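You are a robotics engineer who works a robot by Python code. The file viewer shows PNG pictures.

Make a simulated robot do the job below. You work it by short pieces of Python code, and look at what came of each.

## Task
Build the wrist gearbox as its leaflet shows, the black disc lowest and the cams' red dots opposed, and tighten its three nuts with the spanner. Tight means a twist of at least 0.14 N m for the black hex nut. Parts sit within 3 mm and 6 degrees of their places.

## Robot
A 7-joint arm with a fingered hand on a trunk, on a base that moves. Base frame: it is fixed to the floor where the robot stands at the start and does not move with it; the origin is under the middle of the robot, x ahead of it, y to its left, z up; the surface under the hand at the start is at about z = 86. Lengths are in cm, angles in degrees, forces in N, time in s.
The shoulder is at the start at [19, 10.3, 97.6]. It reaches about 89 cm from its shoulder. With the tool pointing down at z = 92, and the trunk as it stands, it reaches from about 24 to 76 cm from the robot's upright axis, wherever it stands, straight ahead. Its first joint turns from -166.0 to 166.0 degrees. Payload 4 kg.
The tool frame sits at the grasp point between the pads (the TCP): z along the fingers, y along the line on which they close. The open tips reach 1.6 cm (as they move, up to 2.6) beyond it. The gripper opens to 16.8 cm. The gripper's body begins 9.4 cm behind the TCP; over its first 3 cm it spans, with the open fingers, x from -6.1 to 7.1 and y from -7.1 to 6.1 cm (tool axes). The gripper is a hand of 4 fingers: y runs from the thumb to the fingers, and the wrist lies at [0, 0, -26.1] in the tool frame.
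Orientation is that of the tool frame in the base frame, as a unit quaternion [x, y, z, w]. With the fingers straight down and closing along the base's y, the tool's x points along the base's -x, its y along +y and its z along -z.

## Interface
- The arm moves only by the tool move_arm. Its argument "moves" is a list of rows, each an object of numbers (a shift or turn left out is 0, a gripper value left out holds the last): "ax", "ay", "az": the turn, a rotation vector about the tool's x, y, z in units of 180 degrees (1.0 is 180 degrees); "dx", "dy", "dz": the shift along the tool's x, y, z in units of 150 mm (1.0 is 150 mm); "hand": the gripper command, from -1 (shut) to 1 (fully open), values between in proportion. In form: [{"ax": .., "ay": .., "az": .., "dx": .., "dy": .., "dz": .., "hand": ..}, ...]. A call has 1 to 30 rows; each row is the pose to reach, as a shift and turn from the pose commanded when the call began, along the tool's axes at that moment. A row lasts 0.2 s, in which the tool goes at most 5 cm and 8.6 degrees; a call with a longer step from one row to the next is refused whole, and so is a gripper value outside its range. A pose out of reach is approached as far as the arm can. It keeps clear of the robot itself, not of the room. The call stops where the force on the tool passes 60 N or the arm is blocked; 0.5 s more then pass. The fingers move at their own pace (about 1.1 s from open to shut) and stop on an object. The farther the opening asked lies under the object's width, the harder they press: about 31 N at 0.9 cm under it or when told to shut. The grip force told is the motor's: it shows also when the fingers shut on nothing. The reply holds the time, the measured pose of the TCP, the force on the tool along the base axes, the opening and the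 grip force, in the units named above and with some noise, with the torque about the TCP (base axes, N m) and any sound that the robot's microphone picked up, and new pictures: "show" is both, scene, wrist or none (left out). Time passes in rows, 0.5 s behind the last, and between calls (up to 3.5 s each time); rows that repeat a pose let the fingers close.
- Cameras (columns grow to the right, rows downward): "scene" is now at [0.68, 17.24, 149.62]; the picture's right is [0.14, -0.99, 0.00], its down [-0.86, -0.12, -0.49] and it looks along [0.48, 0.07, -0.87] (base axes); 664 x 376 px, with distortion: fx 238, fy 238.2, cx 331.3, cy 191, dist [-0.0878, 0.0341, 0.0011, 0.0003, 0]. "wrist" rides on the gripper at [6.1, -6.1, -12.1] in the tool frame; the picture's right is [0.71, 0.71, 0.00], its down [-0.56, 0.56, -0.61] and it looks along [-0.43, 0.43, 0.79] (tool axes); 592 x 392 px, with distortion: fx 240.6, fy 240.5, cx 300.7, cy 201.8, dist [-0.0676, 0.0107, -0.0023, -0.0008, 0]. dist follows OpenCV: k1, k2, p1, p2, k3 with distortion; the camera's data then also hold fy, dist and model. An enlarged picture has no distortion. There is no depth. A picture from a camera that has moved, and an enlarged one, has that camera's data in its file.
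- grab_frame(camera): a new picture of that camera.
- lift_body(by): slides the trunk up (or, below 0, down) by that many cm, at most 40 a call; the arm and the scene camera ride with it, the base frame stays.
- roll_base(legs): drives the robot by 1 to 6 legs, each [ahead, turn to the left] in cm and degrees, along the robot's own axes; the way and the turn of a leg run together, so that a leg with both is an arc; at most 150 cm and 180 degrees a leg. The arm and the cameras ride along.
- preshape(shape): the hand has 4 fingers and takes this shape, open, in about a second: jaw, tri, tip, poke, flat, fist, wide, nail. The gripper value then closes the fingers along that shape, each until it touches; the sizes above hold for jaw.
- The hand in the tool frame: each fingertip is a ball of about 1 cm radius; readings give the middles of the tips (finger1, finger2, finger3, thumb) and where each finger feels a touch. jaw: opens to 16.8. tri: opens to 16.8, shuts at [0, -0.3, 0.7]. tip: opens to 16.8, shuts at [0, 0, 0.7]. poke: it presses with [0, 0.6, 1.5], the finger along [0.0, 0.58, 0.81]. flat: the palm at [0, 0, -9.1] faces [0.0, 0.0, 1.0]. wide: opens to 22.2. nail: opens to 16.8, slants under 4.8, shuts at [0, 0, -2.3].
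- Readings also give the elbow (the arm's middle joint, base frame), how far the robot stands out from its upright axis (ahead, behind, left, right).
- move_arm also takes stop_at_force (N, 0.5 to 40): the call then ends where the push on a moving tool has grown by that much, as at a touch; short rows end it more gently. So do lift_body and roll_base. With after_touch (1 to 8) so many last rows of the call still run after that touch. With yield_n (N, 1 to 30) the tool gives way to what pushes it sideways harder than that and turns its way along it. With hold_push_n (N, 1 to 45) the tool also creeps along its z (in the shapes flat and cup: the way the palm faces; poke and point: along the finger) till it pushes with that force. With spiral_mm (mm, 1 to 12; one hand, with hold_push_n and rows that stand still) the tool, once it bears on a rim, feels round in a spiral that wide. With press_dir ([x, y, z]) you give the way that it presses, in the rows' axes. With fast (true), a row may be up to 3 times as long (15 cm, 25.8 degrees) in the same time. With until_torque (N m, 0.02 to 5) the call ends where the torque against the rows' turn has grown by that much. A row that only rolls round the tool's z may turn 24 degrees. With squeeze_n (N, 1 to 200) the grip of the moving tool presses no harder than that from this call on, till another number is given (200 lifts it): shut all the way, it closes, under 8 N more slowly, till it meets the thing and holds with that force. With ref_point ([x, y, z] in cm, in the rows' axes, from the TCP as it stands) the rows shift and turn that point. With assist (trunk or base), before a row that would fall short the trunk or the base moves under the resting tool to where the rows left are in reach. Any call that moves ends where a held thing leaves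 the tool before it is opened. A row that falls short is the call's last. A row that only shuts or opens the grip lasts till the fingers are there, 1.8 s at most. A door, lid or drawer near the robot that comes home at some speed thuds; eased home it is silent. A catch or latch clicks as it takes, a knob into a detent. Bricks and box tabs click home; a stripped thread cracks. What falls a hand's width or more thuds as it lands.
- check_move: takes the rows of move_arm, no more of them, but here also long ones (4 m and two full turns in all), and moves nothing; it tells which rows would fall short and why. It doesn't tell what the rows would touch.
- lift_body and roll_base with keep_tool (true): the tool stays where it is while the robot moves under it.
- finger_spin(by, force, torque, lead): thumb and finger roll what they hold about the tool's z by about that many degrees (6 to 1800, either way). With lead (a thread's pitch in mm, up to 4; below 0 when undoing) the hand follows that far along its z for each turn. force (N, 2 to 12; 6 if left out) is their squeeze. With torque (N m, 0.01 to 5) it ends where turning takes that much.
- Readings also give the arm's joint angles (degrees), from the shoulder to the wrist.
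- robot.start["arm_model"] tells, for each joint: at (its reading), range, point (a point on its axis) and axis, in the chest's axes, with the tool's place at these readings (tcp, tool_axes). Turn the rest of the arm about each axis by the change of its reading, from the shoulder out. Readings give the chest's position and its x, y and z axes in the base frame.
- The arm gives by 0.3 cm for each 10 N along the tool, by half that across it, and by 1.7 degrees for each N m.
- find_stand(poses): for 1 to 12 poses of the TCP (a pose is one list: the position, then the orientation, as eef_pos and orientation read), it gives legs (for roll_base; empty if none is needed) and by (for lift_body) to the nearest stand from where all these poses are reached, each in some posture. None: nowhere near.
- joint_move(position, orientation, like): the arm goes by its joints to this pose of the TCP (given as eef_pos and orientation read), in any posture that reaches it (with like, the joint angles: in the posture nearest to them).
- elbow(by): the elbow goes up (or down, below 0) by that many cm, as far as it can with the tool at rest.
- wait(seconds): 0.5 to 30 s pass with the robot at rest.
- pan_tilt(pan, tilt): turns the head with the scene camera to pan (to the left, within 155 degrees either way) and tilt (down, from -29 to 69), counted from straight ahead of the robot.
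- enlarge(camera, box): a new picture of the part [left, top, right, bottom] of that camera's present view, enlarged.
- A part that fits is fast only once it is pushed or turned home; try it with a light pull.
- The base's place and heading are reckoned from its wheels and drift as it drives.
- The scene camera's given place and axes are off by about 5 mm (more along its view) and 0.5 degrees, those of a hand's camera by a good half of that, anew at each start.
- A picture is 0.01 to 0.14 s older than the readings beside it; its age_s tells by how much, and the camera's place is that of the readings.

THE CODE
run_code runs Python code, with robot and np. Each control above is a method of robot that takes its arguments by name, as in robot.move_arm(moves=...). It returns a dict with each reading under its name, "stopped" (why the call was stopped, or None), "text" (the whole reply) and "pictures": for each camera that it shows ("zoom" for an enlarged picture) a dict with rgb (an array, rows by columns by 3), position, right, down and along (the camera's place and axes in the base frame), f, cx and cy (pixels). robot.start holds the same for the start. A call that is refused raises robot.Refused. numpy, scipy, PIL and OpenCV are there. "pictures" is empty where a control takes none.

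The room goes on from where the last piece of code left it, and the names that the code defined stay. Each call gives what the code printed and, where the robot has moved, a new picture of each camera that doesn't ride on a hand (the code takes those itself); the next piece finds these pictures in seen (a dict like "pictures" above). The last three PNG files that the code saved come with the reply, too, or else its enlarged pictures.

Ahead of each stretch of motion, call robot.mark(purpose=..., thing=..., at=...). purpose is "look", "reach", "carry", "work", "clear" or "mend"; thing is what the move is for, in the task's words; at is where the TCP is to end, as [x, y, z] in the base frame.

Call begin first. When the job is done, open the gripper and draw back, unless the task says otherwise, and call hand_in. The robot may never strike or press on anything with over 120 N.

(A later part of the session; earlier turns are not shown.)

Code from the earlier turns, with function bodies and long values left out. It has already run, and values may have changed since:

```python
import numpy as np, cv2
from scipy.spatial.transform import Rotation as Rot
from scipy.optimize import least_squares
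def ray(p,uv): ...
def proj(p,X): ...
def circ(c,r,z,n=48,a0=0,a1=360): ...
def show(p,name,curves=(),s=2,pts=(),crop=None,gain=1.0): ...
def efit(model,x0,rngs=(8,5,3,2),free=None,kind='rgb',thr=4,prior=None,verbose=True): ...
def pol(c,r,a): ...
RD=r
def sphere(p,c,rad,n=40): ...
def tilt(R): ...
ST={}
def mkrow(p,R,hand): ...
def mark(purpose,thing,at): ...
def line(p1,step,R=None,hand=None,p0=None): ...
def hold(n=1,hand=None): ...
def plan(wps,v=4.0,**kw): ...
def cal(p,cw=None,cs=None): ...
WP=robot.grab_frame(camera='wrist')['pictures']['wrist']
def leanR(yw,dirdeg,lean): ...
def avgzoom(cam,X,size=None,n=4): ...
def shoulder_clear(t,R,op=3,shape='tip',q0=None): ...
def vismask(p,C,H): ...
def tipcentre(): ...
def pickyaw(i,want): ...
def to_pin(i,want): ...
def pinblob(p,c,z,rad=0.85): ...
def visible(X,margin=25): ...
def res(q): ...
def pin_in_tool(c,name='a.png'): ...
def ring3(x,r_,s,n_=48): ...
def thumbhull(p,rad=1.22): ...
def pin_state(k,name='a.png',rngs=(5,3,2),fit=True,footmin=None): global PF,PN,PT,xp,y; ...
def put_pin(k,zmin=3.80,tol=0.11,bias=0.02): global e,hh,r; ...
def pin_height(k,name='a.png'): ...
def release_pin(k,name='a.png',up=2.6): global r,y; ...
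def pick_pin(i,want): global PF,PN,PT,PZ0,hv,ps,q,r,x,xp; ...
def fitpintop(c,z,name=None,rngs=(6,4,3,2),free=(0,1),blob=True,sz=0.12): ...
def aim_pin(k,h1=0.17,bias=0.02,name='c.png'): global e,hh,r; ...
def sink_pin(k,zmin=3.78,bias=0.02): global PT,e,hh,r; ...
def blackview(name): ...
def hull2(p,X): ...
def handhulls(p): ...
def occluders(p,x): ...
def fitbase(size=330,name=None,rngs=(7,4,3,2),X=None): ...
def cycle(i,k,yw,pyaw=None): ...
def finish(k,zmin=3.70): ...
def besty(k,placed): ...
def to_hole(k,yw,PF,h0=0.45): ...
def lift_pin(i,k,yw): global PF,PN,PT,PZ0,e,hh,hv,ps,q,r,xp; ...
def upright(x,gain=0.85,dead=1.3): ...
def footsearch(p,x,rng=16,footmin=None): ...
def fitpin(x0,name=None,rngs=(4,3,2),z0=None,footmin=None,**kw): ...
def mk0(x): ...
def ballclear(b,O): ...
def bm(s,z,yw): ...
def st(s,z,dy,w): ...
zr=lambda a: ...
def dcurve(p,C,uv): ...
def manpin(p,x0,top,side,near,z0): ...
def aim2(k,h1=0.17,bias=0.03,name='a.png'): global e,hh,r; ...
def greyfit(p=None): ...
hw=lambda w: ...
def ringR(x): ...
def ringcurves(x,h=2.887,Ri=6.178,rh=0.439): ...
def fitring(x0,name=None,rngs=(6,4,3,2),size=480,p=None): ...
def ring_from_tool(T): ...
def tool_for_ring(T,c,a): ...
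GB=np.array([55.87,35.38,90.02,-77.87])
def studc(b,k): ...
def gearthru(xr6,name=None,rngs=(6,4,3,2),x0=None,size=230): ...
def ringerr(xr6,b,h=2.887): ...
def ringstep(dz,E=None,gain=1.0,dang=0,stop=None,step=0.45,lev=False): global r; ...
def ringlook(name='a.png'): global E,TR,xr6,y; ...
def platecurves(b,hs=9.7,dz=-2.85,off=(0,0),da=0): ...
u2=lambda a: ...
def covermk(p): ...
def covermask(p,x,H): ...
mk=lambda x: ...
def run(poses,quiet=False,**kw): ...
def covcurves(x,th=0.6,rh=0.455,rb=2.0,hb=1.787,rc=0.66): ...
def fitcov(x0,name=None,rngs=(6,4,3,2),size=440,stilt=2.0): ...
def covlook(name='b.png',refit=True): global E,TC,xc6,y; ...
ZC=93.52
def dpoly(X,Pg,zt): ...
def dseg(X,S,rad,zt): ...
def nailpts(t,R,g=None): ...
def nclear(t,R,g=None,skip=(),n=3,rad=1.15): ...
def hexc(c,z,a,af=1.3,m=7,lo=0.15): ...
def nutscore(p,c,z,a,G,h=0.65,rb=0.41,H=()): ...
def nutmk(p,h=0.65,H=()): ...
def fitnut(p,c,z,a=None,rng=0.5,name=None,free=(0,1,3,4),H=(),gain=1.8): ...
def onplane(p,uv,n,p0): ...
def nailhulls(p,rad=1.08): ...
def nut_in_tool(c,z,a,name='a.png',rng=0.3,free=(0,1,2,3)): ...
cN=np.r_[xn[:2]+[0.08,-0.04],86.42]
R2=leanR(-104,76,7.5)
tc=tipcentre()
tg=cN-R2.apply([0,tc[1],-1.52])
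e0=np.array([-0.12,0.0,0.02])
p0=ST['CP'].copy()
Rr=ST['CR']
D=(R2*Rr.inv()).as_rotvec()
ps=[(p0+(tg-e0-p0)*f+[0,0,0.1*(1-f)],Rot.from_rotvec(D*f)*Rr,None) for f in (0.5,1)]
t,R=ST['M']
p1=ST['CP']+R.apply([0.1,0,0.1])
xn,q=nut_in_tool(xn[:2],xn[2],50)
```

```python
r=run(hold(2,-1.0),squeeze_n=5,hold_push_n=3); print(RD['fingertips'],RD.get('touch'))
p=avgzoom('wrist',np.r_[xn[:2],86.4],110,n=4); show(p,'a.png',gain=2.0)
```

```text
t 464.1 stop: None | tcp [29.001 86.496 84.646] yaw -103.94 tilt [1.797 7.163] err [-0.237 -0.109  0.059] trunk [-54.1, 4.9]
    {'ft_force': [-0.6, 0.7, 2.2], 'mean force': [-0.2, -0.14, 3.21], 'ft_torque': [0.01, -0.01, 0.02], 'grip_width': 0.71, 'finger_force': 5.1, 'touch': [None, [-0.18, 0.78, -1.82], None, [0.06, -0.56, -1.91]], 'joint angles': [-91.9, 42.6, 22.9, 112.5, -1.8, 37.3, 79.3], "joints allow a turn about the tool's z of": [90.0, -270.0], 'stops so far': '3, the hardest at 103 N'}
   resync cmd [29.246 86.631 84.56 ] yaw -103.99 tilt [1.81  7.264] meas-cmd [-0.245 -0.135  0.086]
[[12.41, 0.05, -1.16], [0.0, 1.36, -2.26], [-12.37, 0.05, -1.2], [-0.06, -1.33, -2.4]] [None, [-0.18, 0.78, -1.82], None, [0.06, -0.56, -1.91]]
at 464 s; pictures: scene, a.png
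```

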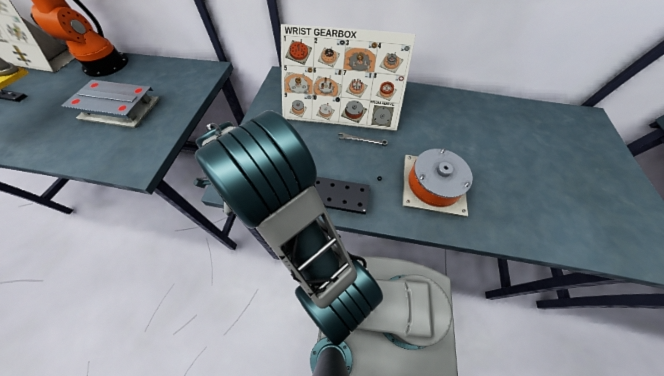

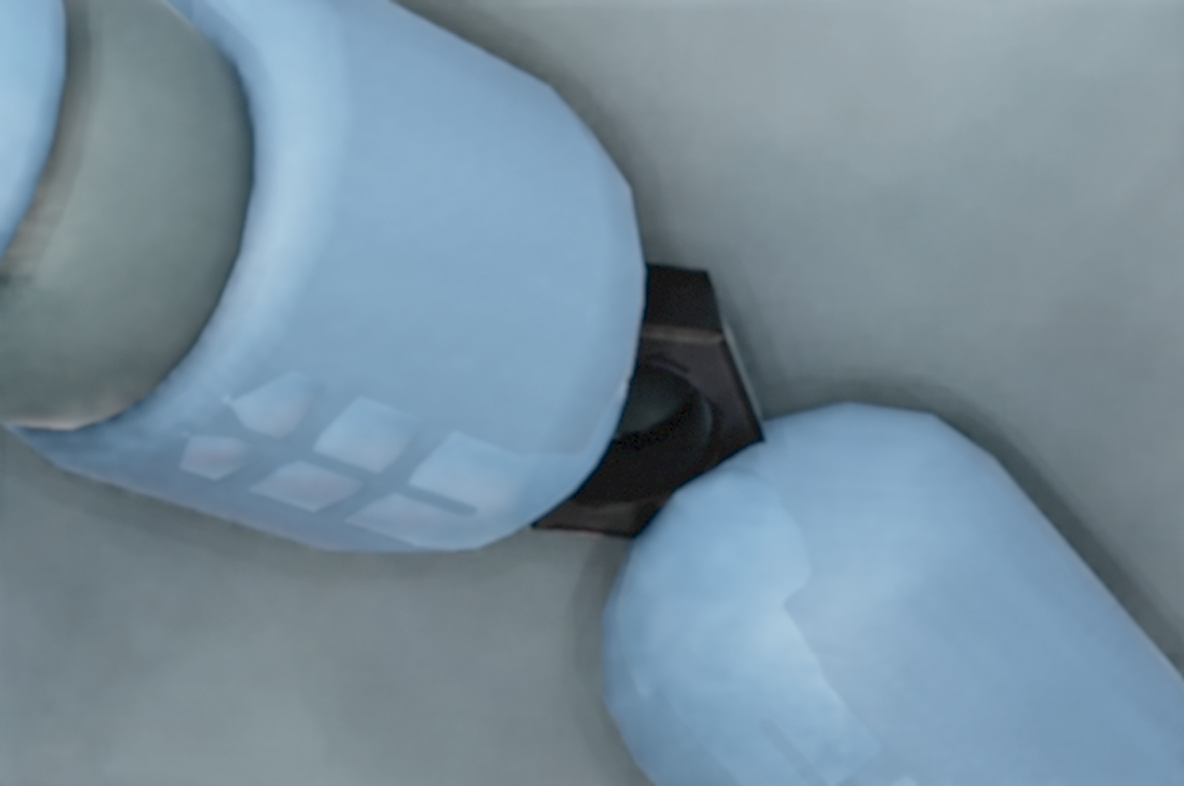

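```python
mark('carry','black hex nut',np.r_[studc(GB,1),94.0])
r=run(line(ST['CP']+[0,0,1.6],0.8)); print(RD['fingertips'],RD.get('touch'))
t,R=ST['M']; p=avgzoom('wrist',t+R.apply([0,0,-1.8]),110,n=4); show(p,'a.png',gain=2.0)
```

```text
t 465.0 stop: None | tcp [29.115 86.388 86.115] yaw -103.98 tilt [1.836 7.009] err [-0.132 -0.243 -0.045] trunk [-54.1, 4.9]
    {'ft_force': [-0.9, -1.3, 0.1], 'ft_torque': [-0.07, 0.03, -0.07], 'grip_width': 0.58, 'finger_force': 5.4, 'touch': [None, [-0.09, 0.69, -1.49], [-9.71, 0.68, -1.14], [0.03, -0.57, -1.55]], 'joint angles': [-91.7, 42.3, 21.0, 112.0, -1.9, 39.9, 79.5], "joints allow a turn about the tool's z of": [90.0, -270.0], 'stops so far': '3, the hardest at 103 N'}
[[10.65, 0.02, 0.1], [0.02, 1.3, -2.33], [-10.72, 0.0, 0.08], [0.04, -1.22, -2.43]] [None, [-0.09, 0.69, -1.49], [-9.71, 0.68, -1.14], [0.03, -0.57, -1.55]]
at 465 s; pictures: scene, a.png
```

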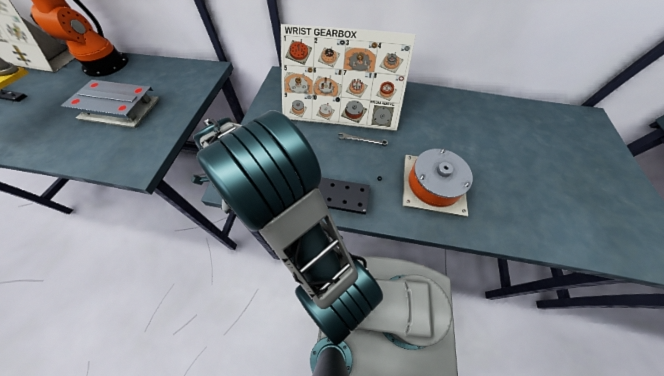

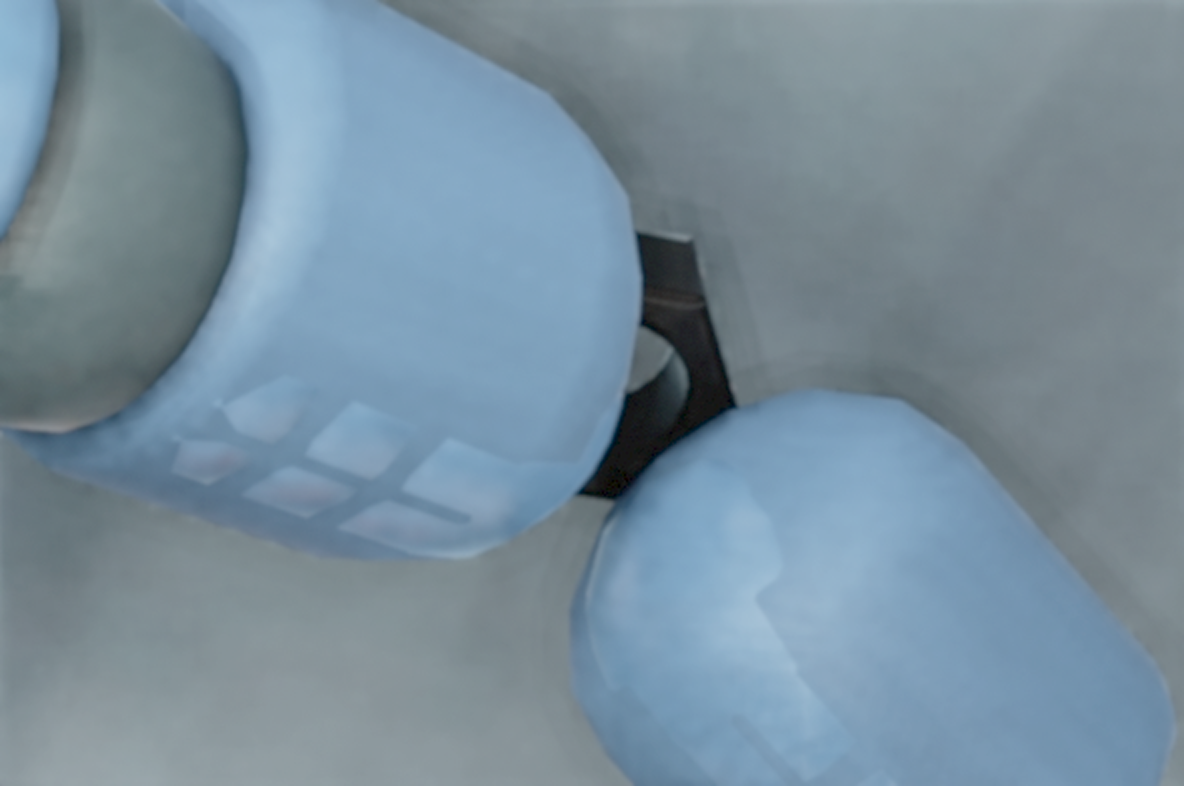

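```python
def nutpts(x,h=0.65):
    Rq=ringR(x); V=np.array([np.r_[pol((0,0),1.3/3**.5,30+60*k),0] for k in range(6)]); return x[:3]+Rq.apply(V),x[:3]+Rq.apply(V-[0,0,h]),Rq
def nutdraw(x,h=0.65):
    T,Bm,Rq=nutpts(x,h); s=np.linspace(0,1,8)[:,None]
    return [T[k]+(T[(k+1)%6]-T[k])*s for k in range(6)]+[Bm[k]+(Bm[(k+1)%6]-Bm[k])*s for k in range(6)]+[x[:3]+Rq.apply(circ((0,0),0.44,z_,24)) for z_ in (0,-h)]
t,R=ST['M']; x0=np.r_[t+R.apply([0,0.04,-1.7]),46,0,0]; T,Bm,_=nutpts(x0); print((proj(p,T)*2).round(),(proj(p,Bm)*2).round())
show(p,'a.png',nutdraw(x0),gain=2.6,s=3,crop=(650,200,1350,900))
```

```text
[[697. 292.]
 [553. 267.]
 [450. 363.]
 [491. 477.]
 [629. 498.]
 [732. 409.]] [[680. 227.]
 [542. 202.]
 [443. 295.]
 [483. 407.]
 [616. 428.]
 [714. 342.]]
at 465 s; pictures: a.png
```

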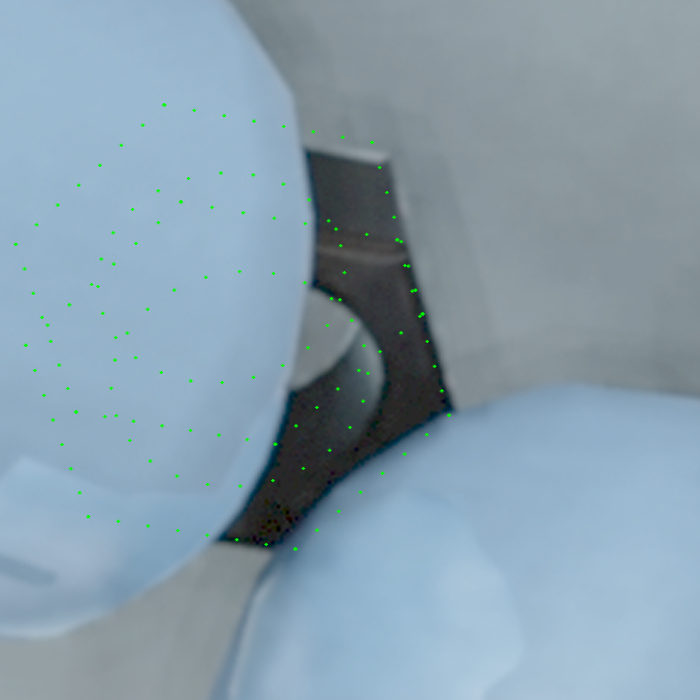

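```python
def nutfit2(p,x0,pts,crop=(650,200),s=3,stilt=4,yc=None,T0=None):
    f=lambda a:(np.array(a,float)+crop+0.5)/s-0.5; t,R=ST['M']; yc=tipcentre()[1] if yc is None else yc
    def res(x):
        T,Bm,Rq=nutpts(x); o=[]
        for kind,k,uv in pts:
            if kind=='T': o+=list(proj(p,T[k])[0]-f(uv))
            elif kind=='B': o+=list(proj(p,Bm[k])[0]-f(uv))
            elif kind=='Te': o+=list(dcurve(p,T[[k,(k+1)%6]],f(uv)))
            elif kind=='Be': o+=list(dcurve(p,Bm[[k,(k+1)%6]],f(uv)))
            else:
                C=x[:3]+Rq.apply(circ((0,0),0.44,-0.65*k,64)); o+=list(dcurve(p,np.vstack([C,C[:1]]),f(uv))*0.6)
        g=R.inv().apply(x[:3]-Rq.apply([0,0,0.2])-t)
        return np.r_[np.array(o)/1.0,(g[1]-yc)/0.04,(x[4:6]-x0[4:6])/stilt]
    so=least_squares(res,np.array(x0,float),x_scale=[.1,.1,.1,2,2,2]); x=so.x; J=so.jac; sd=np.sqrt(np.diag(np.linalg.inv(J.T@J)))
    nutfit2.T=(R.inv().apply(x[:3]-t),R.inv()*ringR(x)); print('nut',x,'sd',sd.round(2),'rms %.2f'%np.sqrt((so.fun**2).mean()),'in tool',nutfit2.T[0],'axis',nutfit2.T[1].apply([0,0,1])[:2]*57.3); return x
xn6=nutfit2(p,x0,[('B',0,(387,152)),('Be',0,[(308,147)]),('T',0,(406,253)),('Te',0,[(316,245)]),('Te',5,[(430,335),(452,405)]),('Te',3,[(220,540),(272,547)]),('c',0,[(314,286),(360,318),(384,375),(365,440)]),('c',1,[(358,325),(330,365),(293,390)])])
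show(p,'a.png',nutdraw(xn6),gain=2.6,s=3,crop=(650,200,1350,900)); TN=nutfit2.T
```

```text
nut [29.183 86.126 87.765 48.238  2.095 -2.243] sd [0.03 0.03 0.05 0.83 0.75 0.82] rms 1.31 in tool [-0.028  0.132 -1.667] axis [ 4.681 -1.581]
at 465 s; pictures: a.png
```

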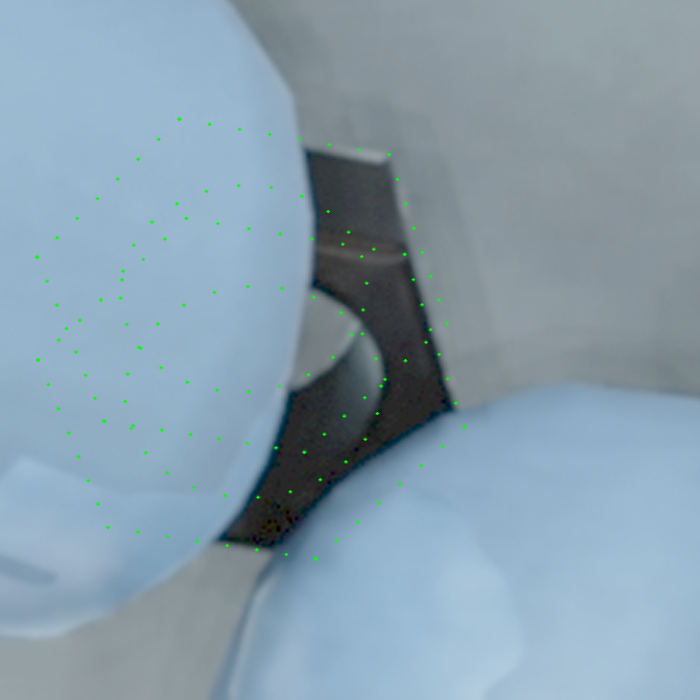

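```python
NG={'tip':(1.3,-2.37),'kn':(6.9,-4.9),'sp':(10.7,0.1)}
TN=(np.array([-0.02,0.1,-1.68]),Rot.from_rotvec(np.radians([0,0,0]))*TN[1])
def nut_hover(k,yw,lean,gap,PB):
    R=leanR(yw,yw+180,lean); return np.r_[studc(GB,k),95.12+gap]-R.apply(PB),R
PB=TN[0]+TN[1].apply([0,0,-0.65]); print(PB)
hv,Rh=nut_hover(1,-120,6,1.0,PB); p0=ST['CP'].copy(); d=hv[:2]-p0[:2]; u=d/np.linalg.norm(d)
ps=plan([(p0+[-0.2,0,3.2],None,None,1.0),(np.r_[p0[:2]+u*8,94],None,None,3.0),(np.r_[hv[:2]-u*5,97.0],Rh,None,3.5),(hv+[0,0,0.8],Rh,None,2.0),(hv,Rh,None,1.0)],blend=1.2,v=3.8,w=6)
print(len(ps),min(nclear(p_,R_)[0] for p_,R_,_ in ps[3:]),nclear(hv-[0,0,1.4],Rh),min(shoulder_clear(p_,R_,2)[0] for p_,R_,_ in ps))
txt=robot.check_move(moves=[mkrow(*q_) for q_ in ps[:30]])['text'].split('\n')[0]; print(txt); assert 'every' in txt
r=run(ps); print(RD['fingertips'],RD.get('touch'))
t,R=ST['M']; p=avgzoom('wrist',t+R.apply([0,0,-0.6]),110,n=4); y=GB.copy()
show(p,'a.png',[circ(studc(y,1),0.29,95.12,16),circ(studc(y,1),0.46,ZC,16)],gain=1.5)
xc6=np.r_[GB[:2],ZC,12.13,0,0]; pw=avgzoom('wrist',np.r_[GB[:2]+[-2,2],ZC],420,n=3); show(pw,'b.png',covcurves(xc6))
```

```text
[-0.073  0.118 -1.032]
22 (1.32, 'stud1', 'f2') [(0.07, 'stud1', 'f2'), (1.12, 'gear', 's-'), (1.32, 'boss', 'f2')] 19.1
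every row is in reach
t 469.8 stop: None | tcp [50.826 40.761 95.041] yaw -119.84 tilt [3.097 5.223] err [-0.203 -0.174 -0.06 ] trunk [-54.1, 4.9]
    {'ft_force': [1.7, 0.4, -0.1], 'ft_torque': [0.01, -0.01, 0.04], 'grip_width': 0.49, 'finger_force': 4.7, 'touch': [None, [0.0, 0.68, -1.46], None, [-0.05, -0.63, -1.5]], 'joint angles': [-39.2, 81.7, -12.8, 132.8, -11.9, 59.1, 12.5], "joints allow a turn about the tool's z of": [160.0, -180.0], 'stops so far': '3, the hardest at 103 N'}
[[10.2, 0.03, 0.25], [0.02, 1.3, -2.33], [-10.28, -0.01, 0.13], [-0.02, -1.04, -2.41]] [None, [0.0, 0.68, -1.46], None, [-0.05, -0.63, -1.5]]
at 470 s; pictures: scene, a.png, b.png
```

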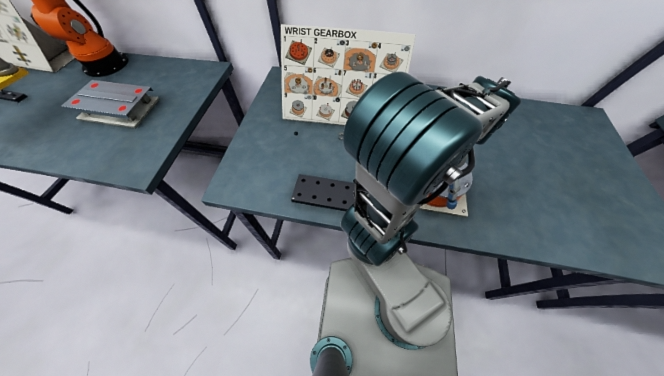

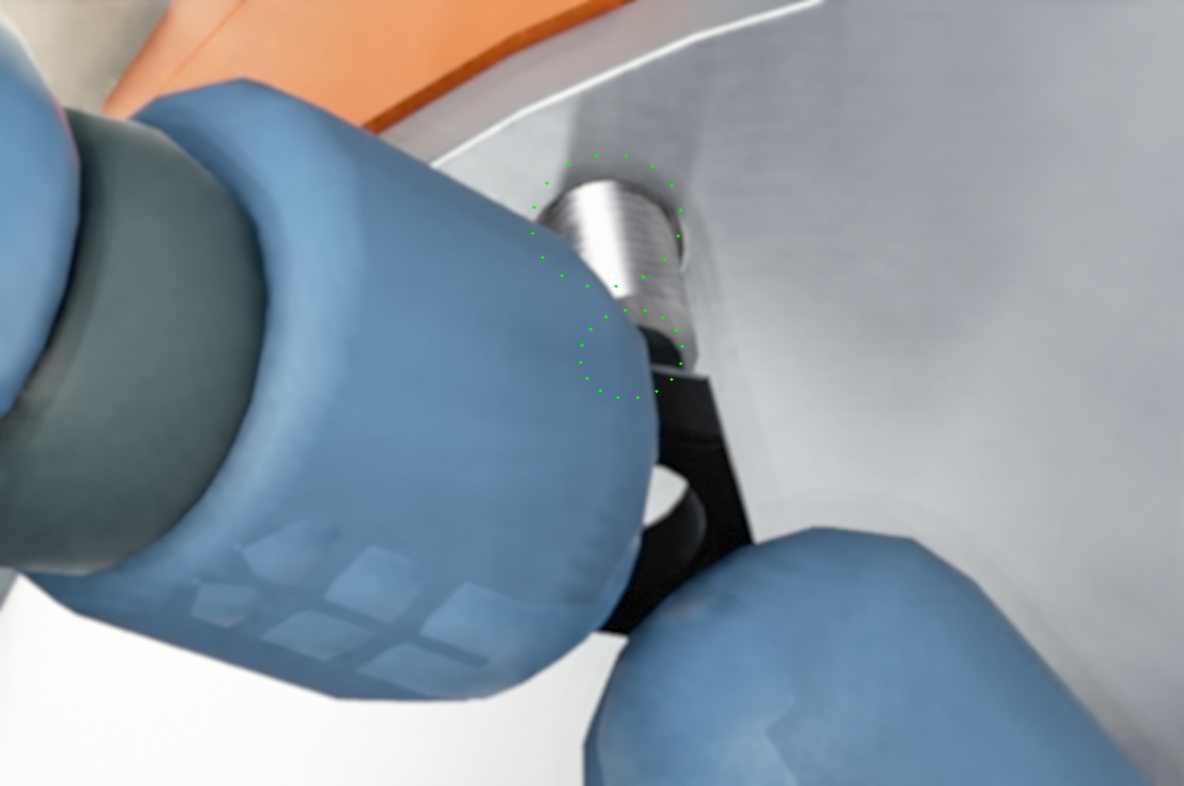

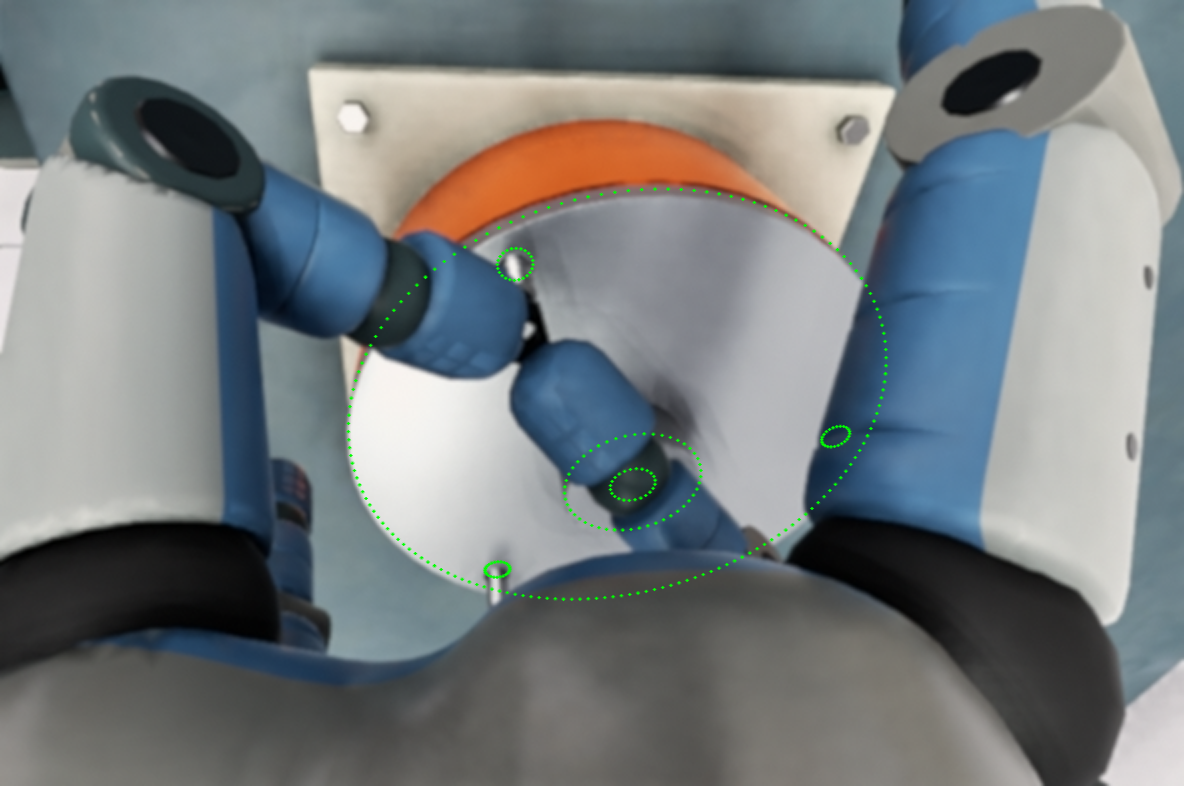

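```python
def nailhand(p):
    t,R=ST['M']; H=[]
    for i,f in enumerate(RD['fingertips']):
        f=np.array(f,float); rr=np.hypot(*f[:2]); u=np.r_[f[:2]/rr,0]
        kn=u*8.2+[0,0,-6.0] if i in(0,2) else (u*(6.0+0.68*rr)+[0,0,-4.9] if f[2]<-1 else u*np.interp(rr,[1,3.5,6],[5.0,6.6,7.9])+[0,0,np.interp(rr,[1,3.5,6],[-3.8,-4.2,-4.9])])
        ch=[(f,1.2),(kn,1.45),(u*4.2+[0,0,-9.8],1.7)]
        for (a,ra),(b,rb) in zip(ch[:-1],ch[1:]): H.append(hull2(p,np.vstack([sphere(p,t+R.apply(a),ra),sphere(p,t+R.apply(b),rb)])))
    H.append(hull2(p,np.vstack([sphere(p,t+R.apply(c_),2.6) for c_ in ([2.6,0,-11.7],[0,-2.6,-11.7],[0,2.6,-11.7],[-2.6,0,-11.7])])))
    return [h_ for h_ in H if h_ is not None]
def fitlid(name=None,size=420,rngs=(7,5,3,2),x0=None,X=None):
    x0=np.r_[y[:2],y[2]+3.5,y[3]] if x0 is None else x0; t,R=ST['M']
    p=avgzoom('wrist',np.r_[(x0[:2]*2+t[:2])/3,x0[2]] if X is None else X,size,n=3); H=nailhand(p)
    b=lambda x:np.r_[x[:2],x[2]-3.5,x[3]]
    cv=lambda x:[circ(x[:2],8.28,x[2],200)]+platecurves(b(x),hs=9.66,dz=-2.85)
    Hc=H+[hull2(p,np.vstack([circ(x0[:2],8.6,x0[2],40),circ(x0[:2],8.6,x0[2]-6.4,40)]))]
    Hs=H+[hull2(p,np.vstack([circ(studc(x0,k),0.9,x0[2],12),circ(studc(x0,k),0.9,x0[2]+2.3,12)])) for k in range(3)]
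    ms=[vismask(p,C,Hs if i==0 else Hc) for i,C in enumerate(cv(x0))]
    mk=lambda x:[(p,C,i==0,m) for i,(C,m) in enumerate(zip(cv(x),ms))][:fitlid.n]
    x=efit(mk,x0,rngs=rngs,thr=2,prior=lambda x:np.array([(x[3]+77.87)/0.1]*3))
    if name: show(p,name,[m[1][m[3]] for m in mk(x)])
    return x
fitlid.n=1; xl=fitlid('b.png'); print(xl); fitlid.n=5; xl2=fitlid(None); print(xl2)
p=avgzoom('wrist',t+R.apply([0,0,-0.9]),98,n=5)
show(p,'a.png',[circ(studc(xl,1),0.29,xl[2]+1.6,16),circ(studc(xl,1),0.46,xl[2],16)],gain=2.6,s=3,crop=(650,150,1350,1100))
```

```text
fit n 91 med|r| 0.16 inl 0.82
[ 55.865  35.306  93.708 -77.87 ]
fit n 152 med|r| 0.27 inl 0.78
[ 55.874  35.28   93.695 -77.864]
at 470 s; pictures: b.png, a.png
```

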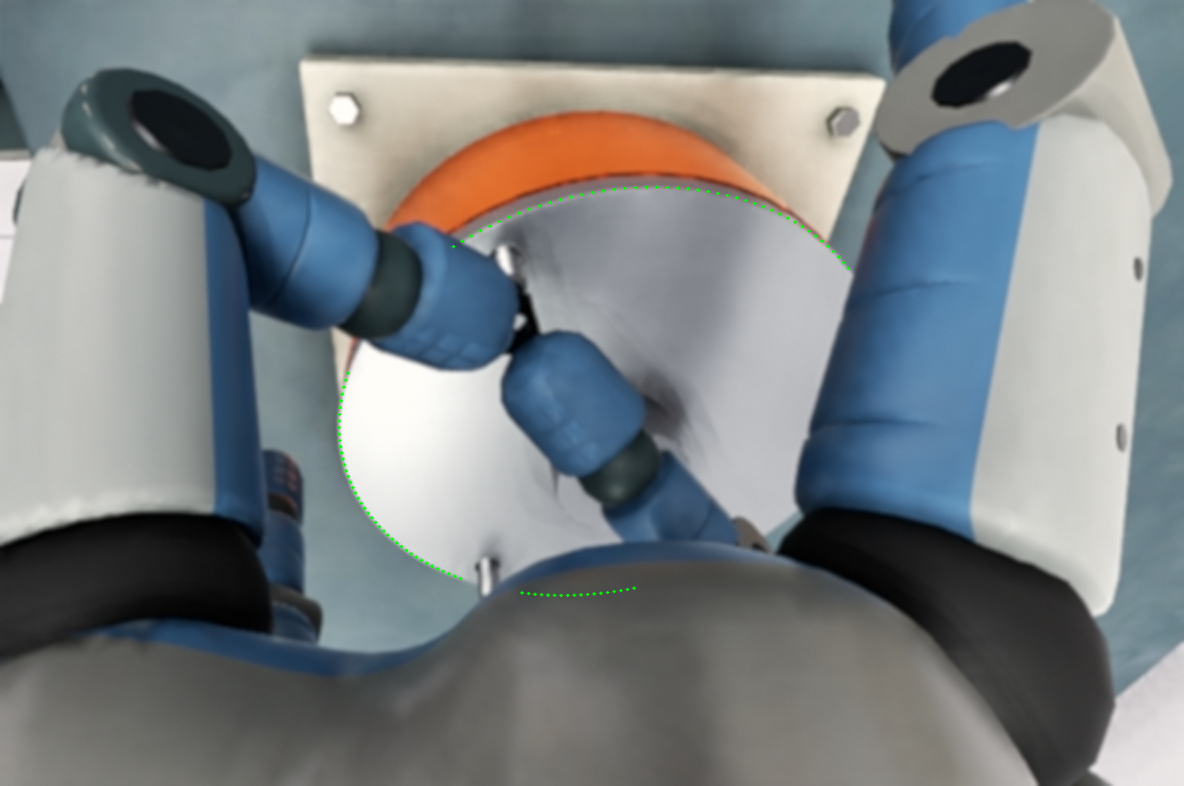

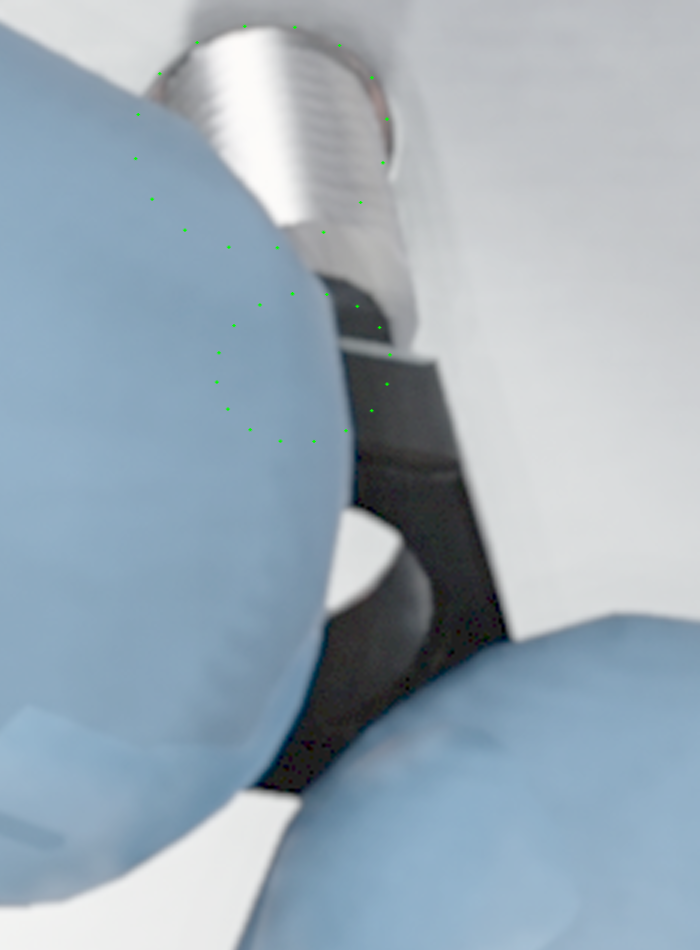

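```python
cr=(650,150); f3=lambda a,cr=cr:(np.array(a,float)+cr+0.5)/3-0.5
def studfit(p,xl,k,flat,cr):
    s0=studc(xl,k)
    def res(x):
        C=circ(x[:2],0.29,x[2],64); return np.r_[dcurve(p,np.vstack([C,C[:1]]),f3(flat,cr)),(x[:2]-s0)/0.03]
    so=least_squares(res,np.r_[s0,xl[2]+1.46]); print('stud',so.x,'off',so.x[:2]-s0,'over cover %.2f'%(so.x[2]-xl[2])); return so.x
S=studfit(p,xl,1,[(316,272),(345,280),(370,297),(388,325),(394,345)],cr)
x0=ring_from_tool(TN)
xn6=nutfit2(p,x0,[('B',0,(437,358)),('Be',0,[(340,337)]),('T',0,(462,470)),('Te',0,[(357,462)]),('Te',5,[(487,555),(511,640)]),('Te',3,[(245,789),(302,796)]),('c',0,[(345,506),(400,535),(432,605),(410,680)]),('c',1,[(400,543),(370,585),(328,613)])],crop=cr)
TN=nutfit2.T; nb=xn6[:3]+ringR(xn6).apply([0,0,-0.65]); print('nut bottom - stud top',nb-S)
show(p,'a.png',nutdraw(xn6)+[circ(S[:2],0.29,S[2],16)],gain=2.6,s=3,crop=(650,150,1350,1100))
```

```text
stud [51.052 40.655 95.195] off [0.017 0.009] over cover 1.49
nut [50.89  40.508 96.653 31.443  1.537 -1.02 ] sd [0.02 0.03 0.05 0.74 0.63 0.76] rms 1.03 in tool [-0.016  0.184 -1.622] axis [ 4.238 -0.032]
nut bottom - stud top [-0.151 -0.13   0.808]
at 470 s; pictures: a.png
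```

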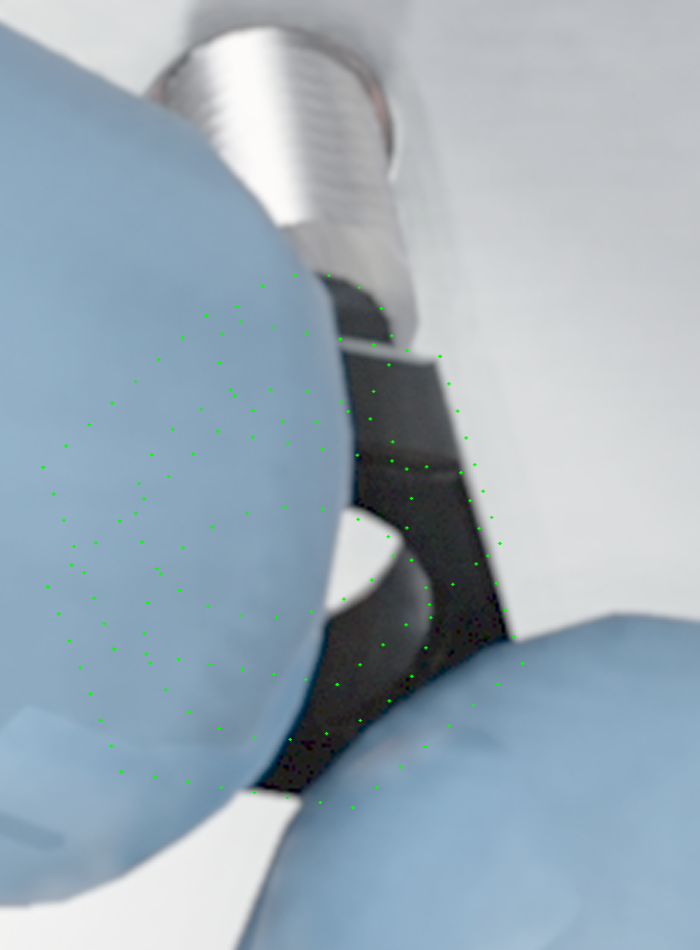

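```python
def nutmove(dxy,dz,lev=0.0,rows=2,**kw):
    global r
    t,R=ST['M']; x=ring_from_tool(TN); c=x[:3]+ringR(x).apply([0,0,-0.65]); D=Rot.from_rotvec(-lev*np.radians([x[4],x[5],0]))
    p0=ST['CP'].copy(); tg=p0+(c+D.apply(t-c)-t)+np.r_[dxy,dz]; R1=D*ST['CR']
    r=run([(p0+(tg-p0)*[1,1,(i+1)/rows],R1,None) for i in range(rows)],**kw)
def nutcheck(k,name='a.png'):
    global xl,S,nb,xn6,p
    fitlid.n=1; xl=fitlid(None,x0=xl,rngs=(5,3,2)); S=np.r_[studc(xl,k)+SOFF,xl[2]+1.49]; xn6=ring_from_tool(TN); nb=xn6[:3]+ringR(xn6).apply([0,0,-0.65]); print('lid',xl,'nut bottom - stud top',nb-S,'tilt',xn6[4:],RD.get('touch'))
    t,R=ST['M']; p=avgzoom('wrist',t+R.apply([0,0,-0.9]),98,n=4)
    show(p,name,nutdraw(xn6)+[circ(S[:2],0.46,xl[2],20)],gain=2.6,s=3,crop=(650,150,1350,1100))
SOFF=S[:2]-studc(xl,1)
nutmove((S-nb)[:2],-0.6,lev=0.7); nutcheck(1)
```

```text
t 470.5 stop: None | tcp [50.974 40.934 94.514] yaw -119.84 tilt [2.228 3.781] err [-0.193 -0.112  0.016] trunk [-54.1, 4.9]
    {'ft_force': [0.7, 0.2, 0.5], 'ft_torque': [0.01, 0.0, 0.0], 'grip_width': 0.49, 'finger_force': 5.1, 'touch': [None, [-0.06, 0.75, -1.46], None, [0.03, -0.62, -1.52]], 'joint angles': [-40.3, 79.6, -11.3, 132.5, -8.6, 58.3, 12.8], "joints allow a turn about the tool's z of": [160.0, -180.0], 'stops so far': '3, the hardest at 103 N'}
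fit n 84 med|r| 0.13 inl 0.71
lid [ 55.939  35.33   93.892 -77.87 ] nut bottom - stud top [-0.061  0.043  0.098] tilt [ 0.089 -0.148] [None, [-0.06, 0.75, -1.46], None, [0.03, -0.62, -1.52]]
at 471 s; pictures: scene, a.png
```

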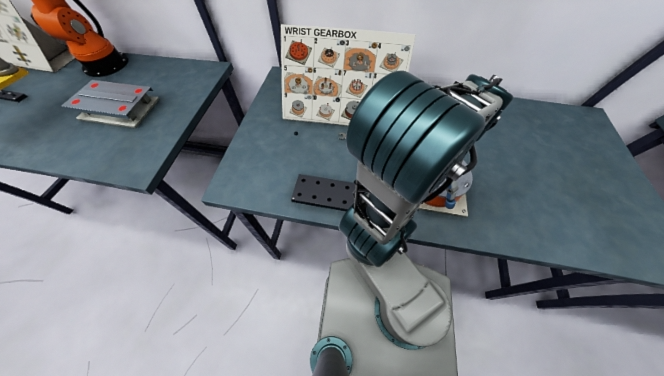

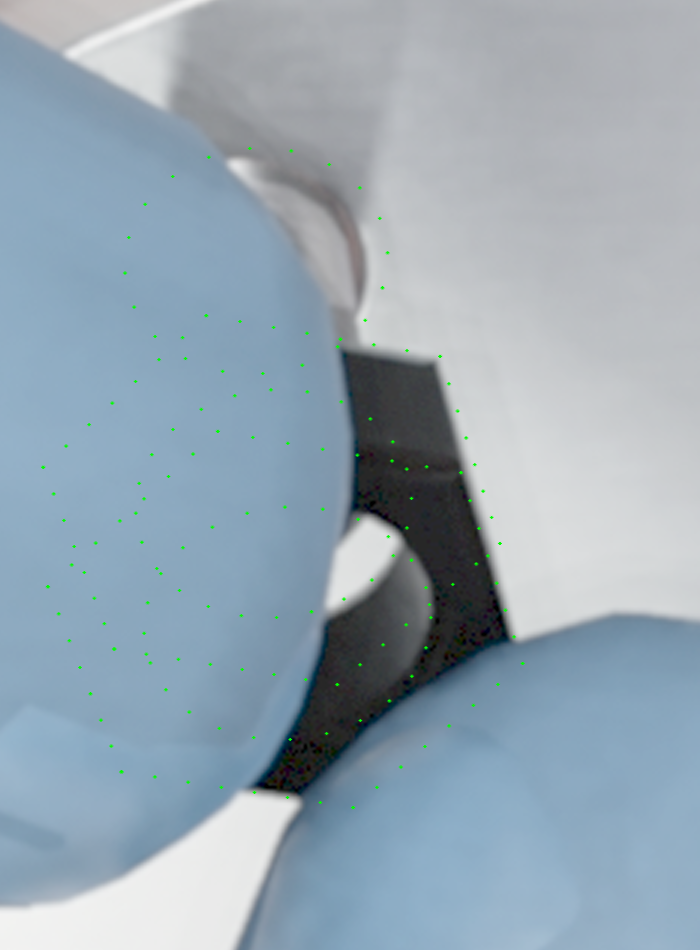

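```python
def holefit(p,s0,z,pts,cr=(650,150),r_=0.465):
    def res(x): C=circ(x,r_,z,64); return dcurve(p,np.vstack([C,C[:1]]),f3(pts,cr))
    so=least_squares(res,s0[:2]); print('hole',so.x,so.fun.round(1)); return so.x
hc=holefit(p,S,93.70,[(240,155),(300,168),(345,203),(367,262),(361,305)])
S=np.r_[hc+SOFF,95.19]; print('nut bottom - stud top',nb-S)
show(p,'a.png',nutdraw(xn6)[12:]+[circ(hc,0.465,93.7,20),circ(S[:2],0.29,S[2],30),circ(S[:2],0.38,S[2]-0.2,30)],gain=2.6,s=3,crop=(650,150,1350,1100))
```

```text
hole [51.113 40.524] [-0.4 -0.   0.3  0.3 -0.6]
nut bottom - stud top [-0.064  0.189  0.29 ]
at 471 s; pictures: a.png
```

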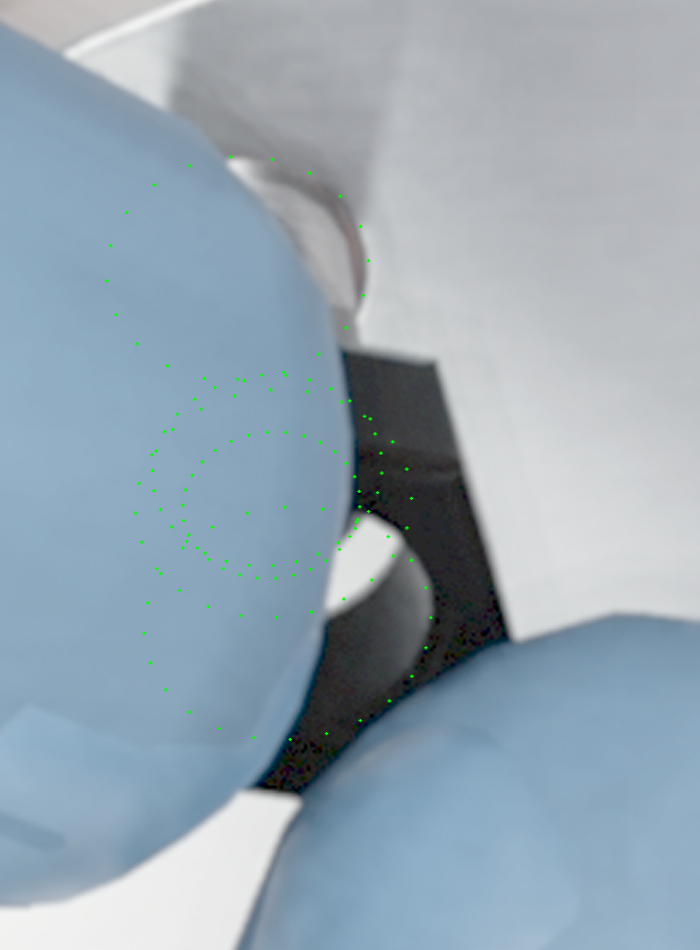

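```python
_nh=nailhand
def nailhand(p):
    H=_nh(p); W=cal(WP); pts=np.array([(150,392),(215,335),(255,300),(285,285),(340,282),(400,290),(460,392)],float); d=ray(W,pts); H.append(cv2.convexHull(proj(p,W['position']+d*5).astype(np.float32))); return H
fitlid.n=1; xl=fitlid(None,x0=np.r_[55.93,35.2,93.7,-77.87]); print(xl,studc(xl,1)); fitlid.n=5; xl2=fitlid('b.png',x0=xl); print(xl2,studc(xl2,1))
```

```text
fit n 75 med|r| 0.12 inl 0.73
[ 55.933  35.23   93.804 -77.87 ] [51.103 40.57 ]
fit n 150 med|r| 0.31 inl 0.70
[ 55.853  35.049  93.428 -77.758] [51.013 40.379]
at 471 s; pictures: b.png
```

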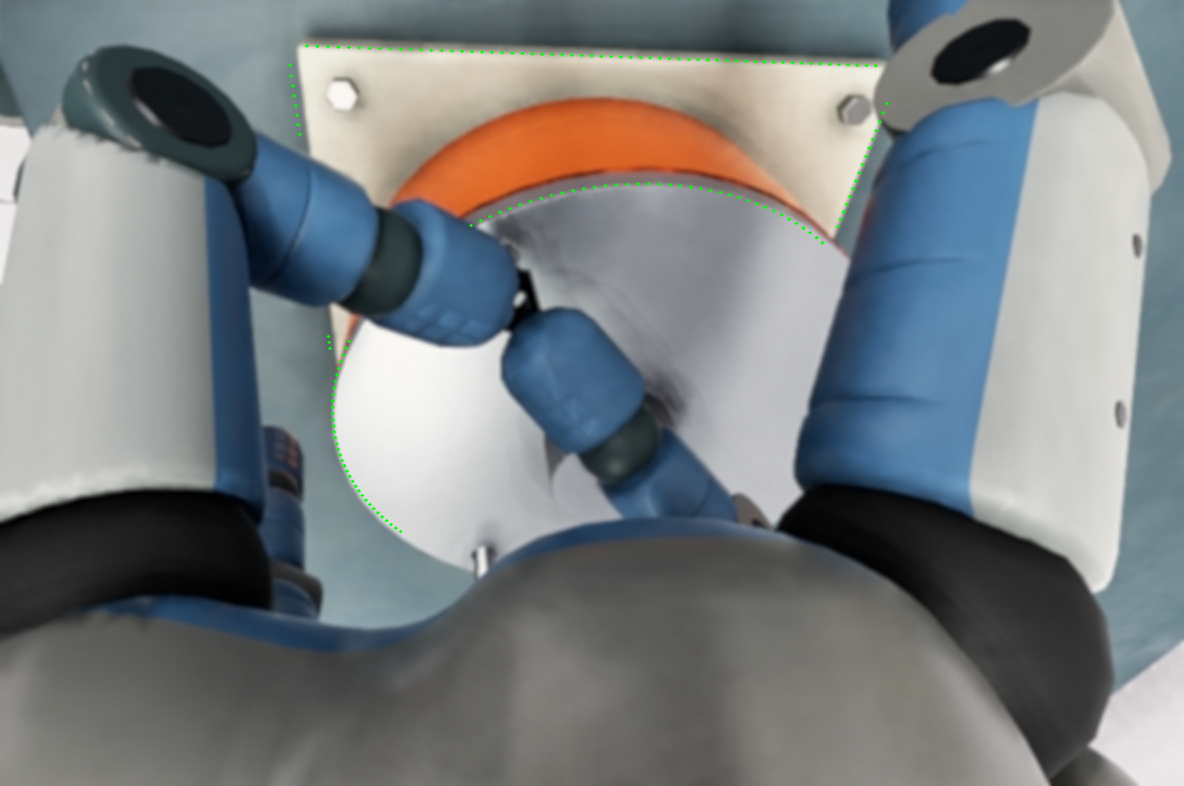

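```python
p0=ST['CP'].copy(); p1=p0+[0.06,-0.14,-0.03]
r=run([(p1,ST['CR'],None)]+line(p1+[0,0,-0.66],0.11,p0=p1),stop_at_force=3); print(RD['fingertips'],RD.get('touch'))
xl[2]=93.77; fitlid.n=1; xl=fitlid(None,x0=xl,rngs=(5,3,2)); print(xl); xn6=ring_from_tool(TN); nb=xn6[:3]+ringR(xn6).apply([0,0,-0.65]); print(nb,studc(xl,1))
t,R=ST['M']; p=avgzoom('wrist',t+R.apply([0,0,-0.9]),98,n=4)
show(p,'a.png',nutdraw(xn6)[:12]+[circ(studc(xl,1),0.465,xl[2],20)],gain=2.6,s=3,crop=(650,150,1350,1100))
```

```text
t 472.2 stop: None | tcp [51.132 40.771 93.841] yaw -119.84 tilt [2.222 3.949] err [-0.095 -0.136  0.034] trunk [-54.1, 4.9]
    {'ft_force': [-1.0, 0.4, -1.0], 'ft_torque': [-0.03, -0.03, 0.0], 'grip_width': 0.49, 'finger_force': 4.8, 'touch': [None, [0.0, 0.77, -1.47], None, [-0.02, -0.58, -1.45]], 'joint angles': [-40.0, 79.5, -10.6, 133.2, -8.3, 56.7, 12.2], "joints allow a turn about the tool's z of": [160.0, -180.0], 'stops so far': '3, the hardest at 103 N'}
[[10.2, 0.03, 0.25], [0.02, 1.3, -2.33], [-10.28, -0.01, 0.13], [-0.02, -1.04, -2.41]] [None, [0.0, 0.77, -1.47], None, [-0.02, -0.58, -1.45]]
fit n 74 med|r| 0.13 inl 0.80
[ 55.986  35.222  93.719 -77.87 ]
[51.223 40.556 94.807] [51.157 40.561]
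at 472 s; pictures: scene, a.png
```

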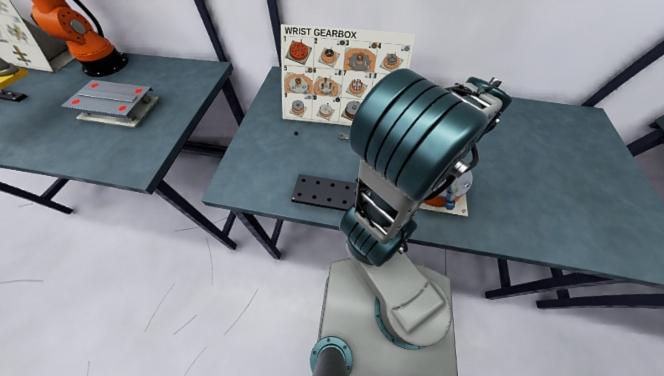

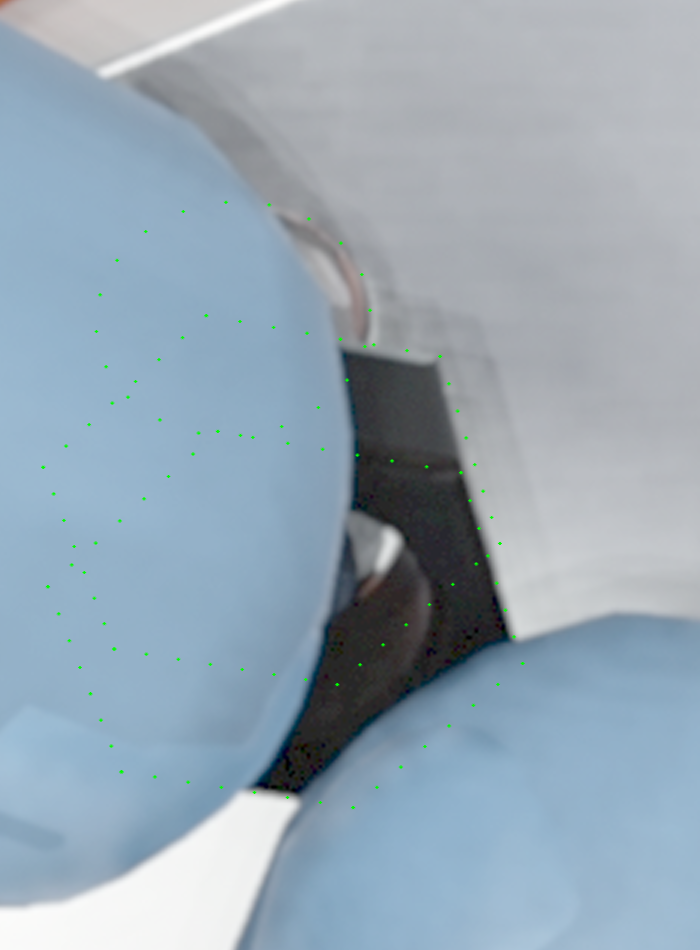

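```python
def nutsee(k,name='a.png'):
    global xl,xn6,nb,p
    fitlid.n=1; xl=fitlid(None,x0=xl,rngs=(5,3,2)); xn6=ring_from_tool(TN); nb=xn6[:3]+ringR(xn6).apply([0,0,-0.65]); print(xl,'nut bottom - stud',nb-np.r_[studc(xl,k),xl[2]+1.49])
    t,R=ST['M']; p=avgzoom('wrist',t+R.apply([0,0,-0.9]),98,n=4)
    show(p,name,nutdraw(xn6)[:12]+[circ(studc(xl,k),0.465,xl[2],20),circ(studc(xl,k),0.29,xl[2]+1.49,20)],gain=2.6,s=3,crop=(650,150,1350,1100))
p0=ST['CP'].copy()
r=run(line(p0+[-0.04,0,-0.45],0.09),stop_at_force=2.5); print(RD['fingertips'],RD.get('touch')); nutsee(1)
```

```text
t 473.6 stop: None | tcp [50.948 40.846 93.387] yaw -119.89 tilt [2.284 3.847] err [-0.239 -0.06   0.03 ] trunk [-54.1, 4.9]
    {'ft_force': [0.0, -0.4, -0.2], 'ft_torque': [-0.01, 0.02, 0.01], 'grip_width': 0.49, 'finger_force': 5.0, 'touch': [None, [0.18, 0.7, -1.34], None, [0.19, -0.63, -1.41]], 'joint angles': [-40.0, 79.5, -10.2, 133.8, -8.0, 55.7, 11.9], "joints allow a turn about the tool's z of": [160.0, -180.0], 'stops so far': '3, the hardest at 103 N'}
[[10.2, 0.03, 0.25], [0.02, 1.3, -2.33], [-10.28, -0.01, 0.13], [0.0, -1.19, -2.27]] [None, [0.18, 0.7, -1.34], None, [0.19, -0.63, -1.41]]
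fit n 70 med|r| 0.13 inl 0.81
[ 55.832  35.34   93.76  -77.87 ] nut bottom - stud [ 0.036 -0.046 -0.897]
at 474 s; pictures: scene, a.png
```

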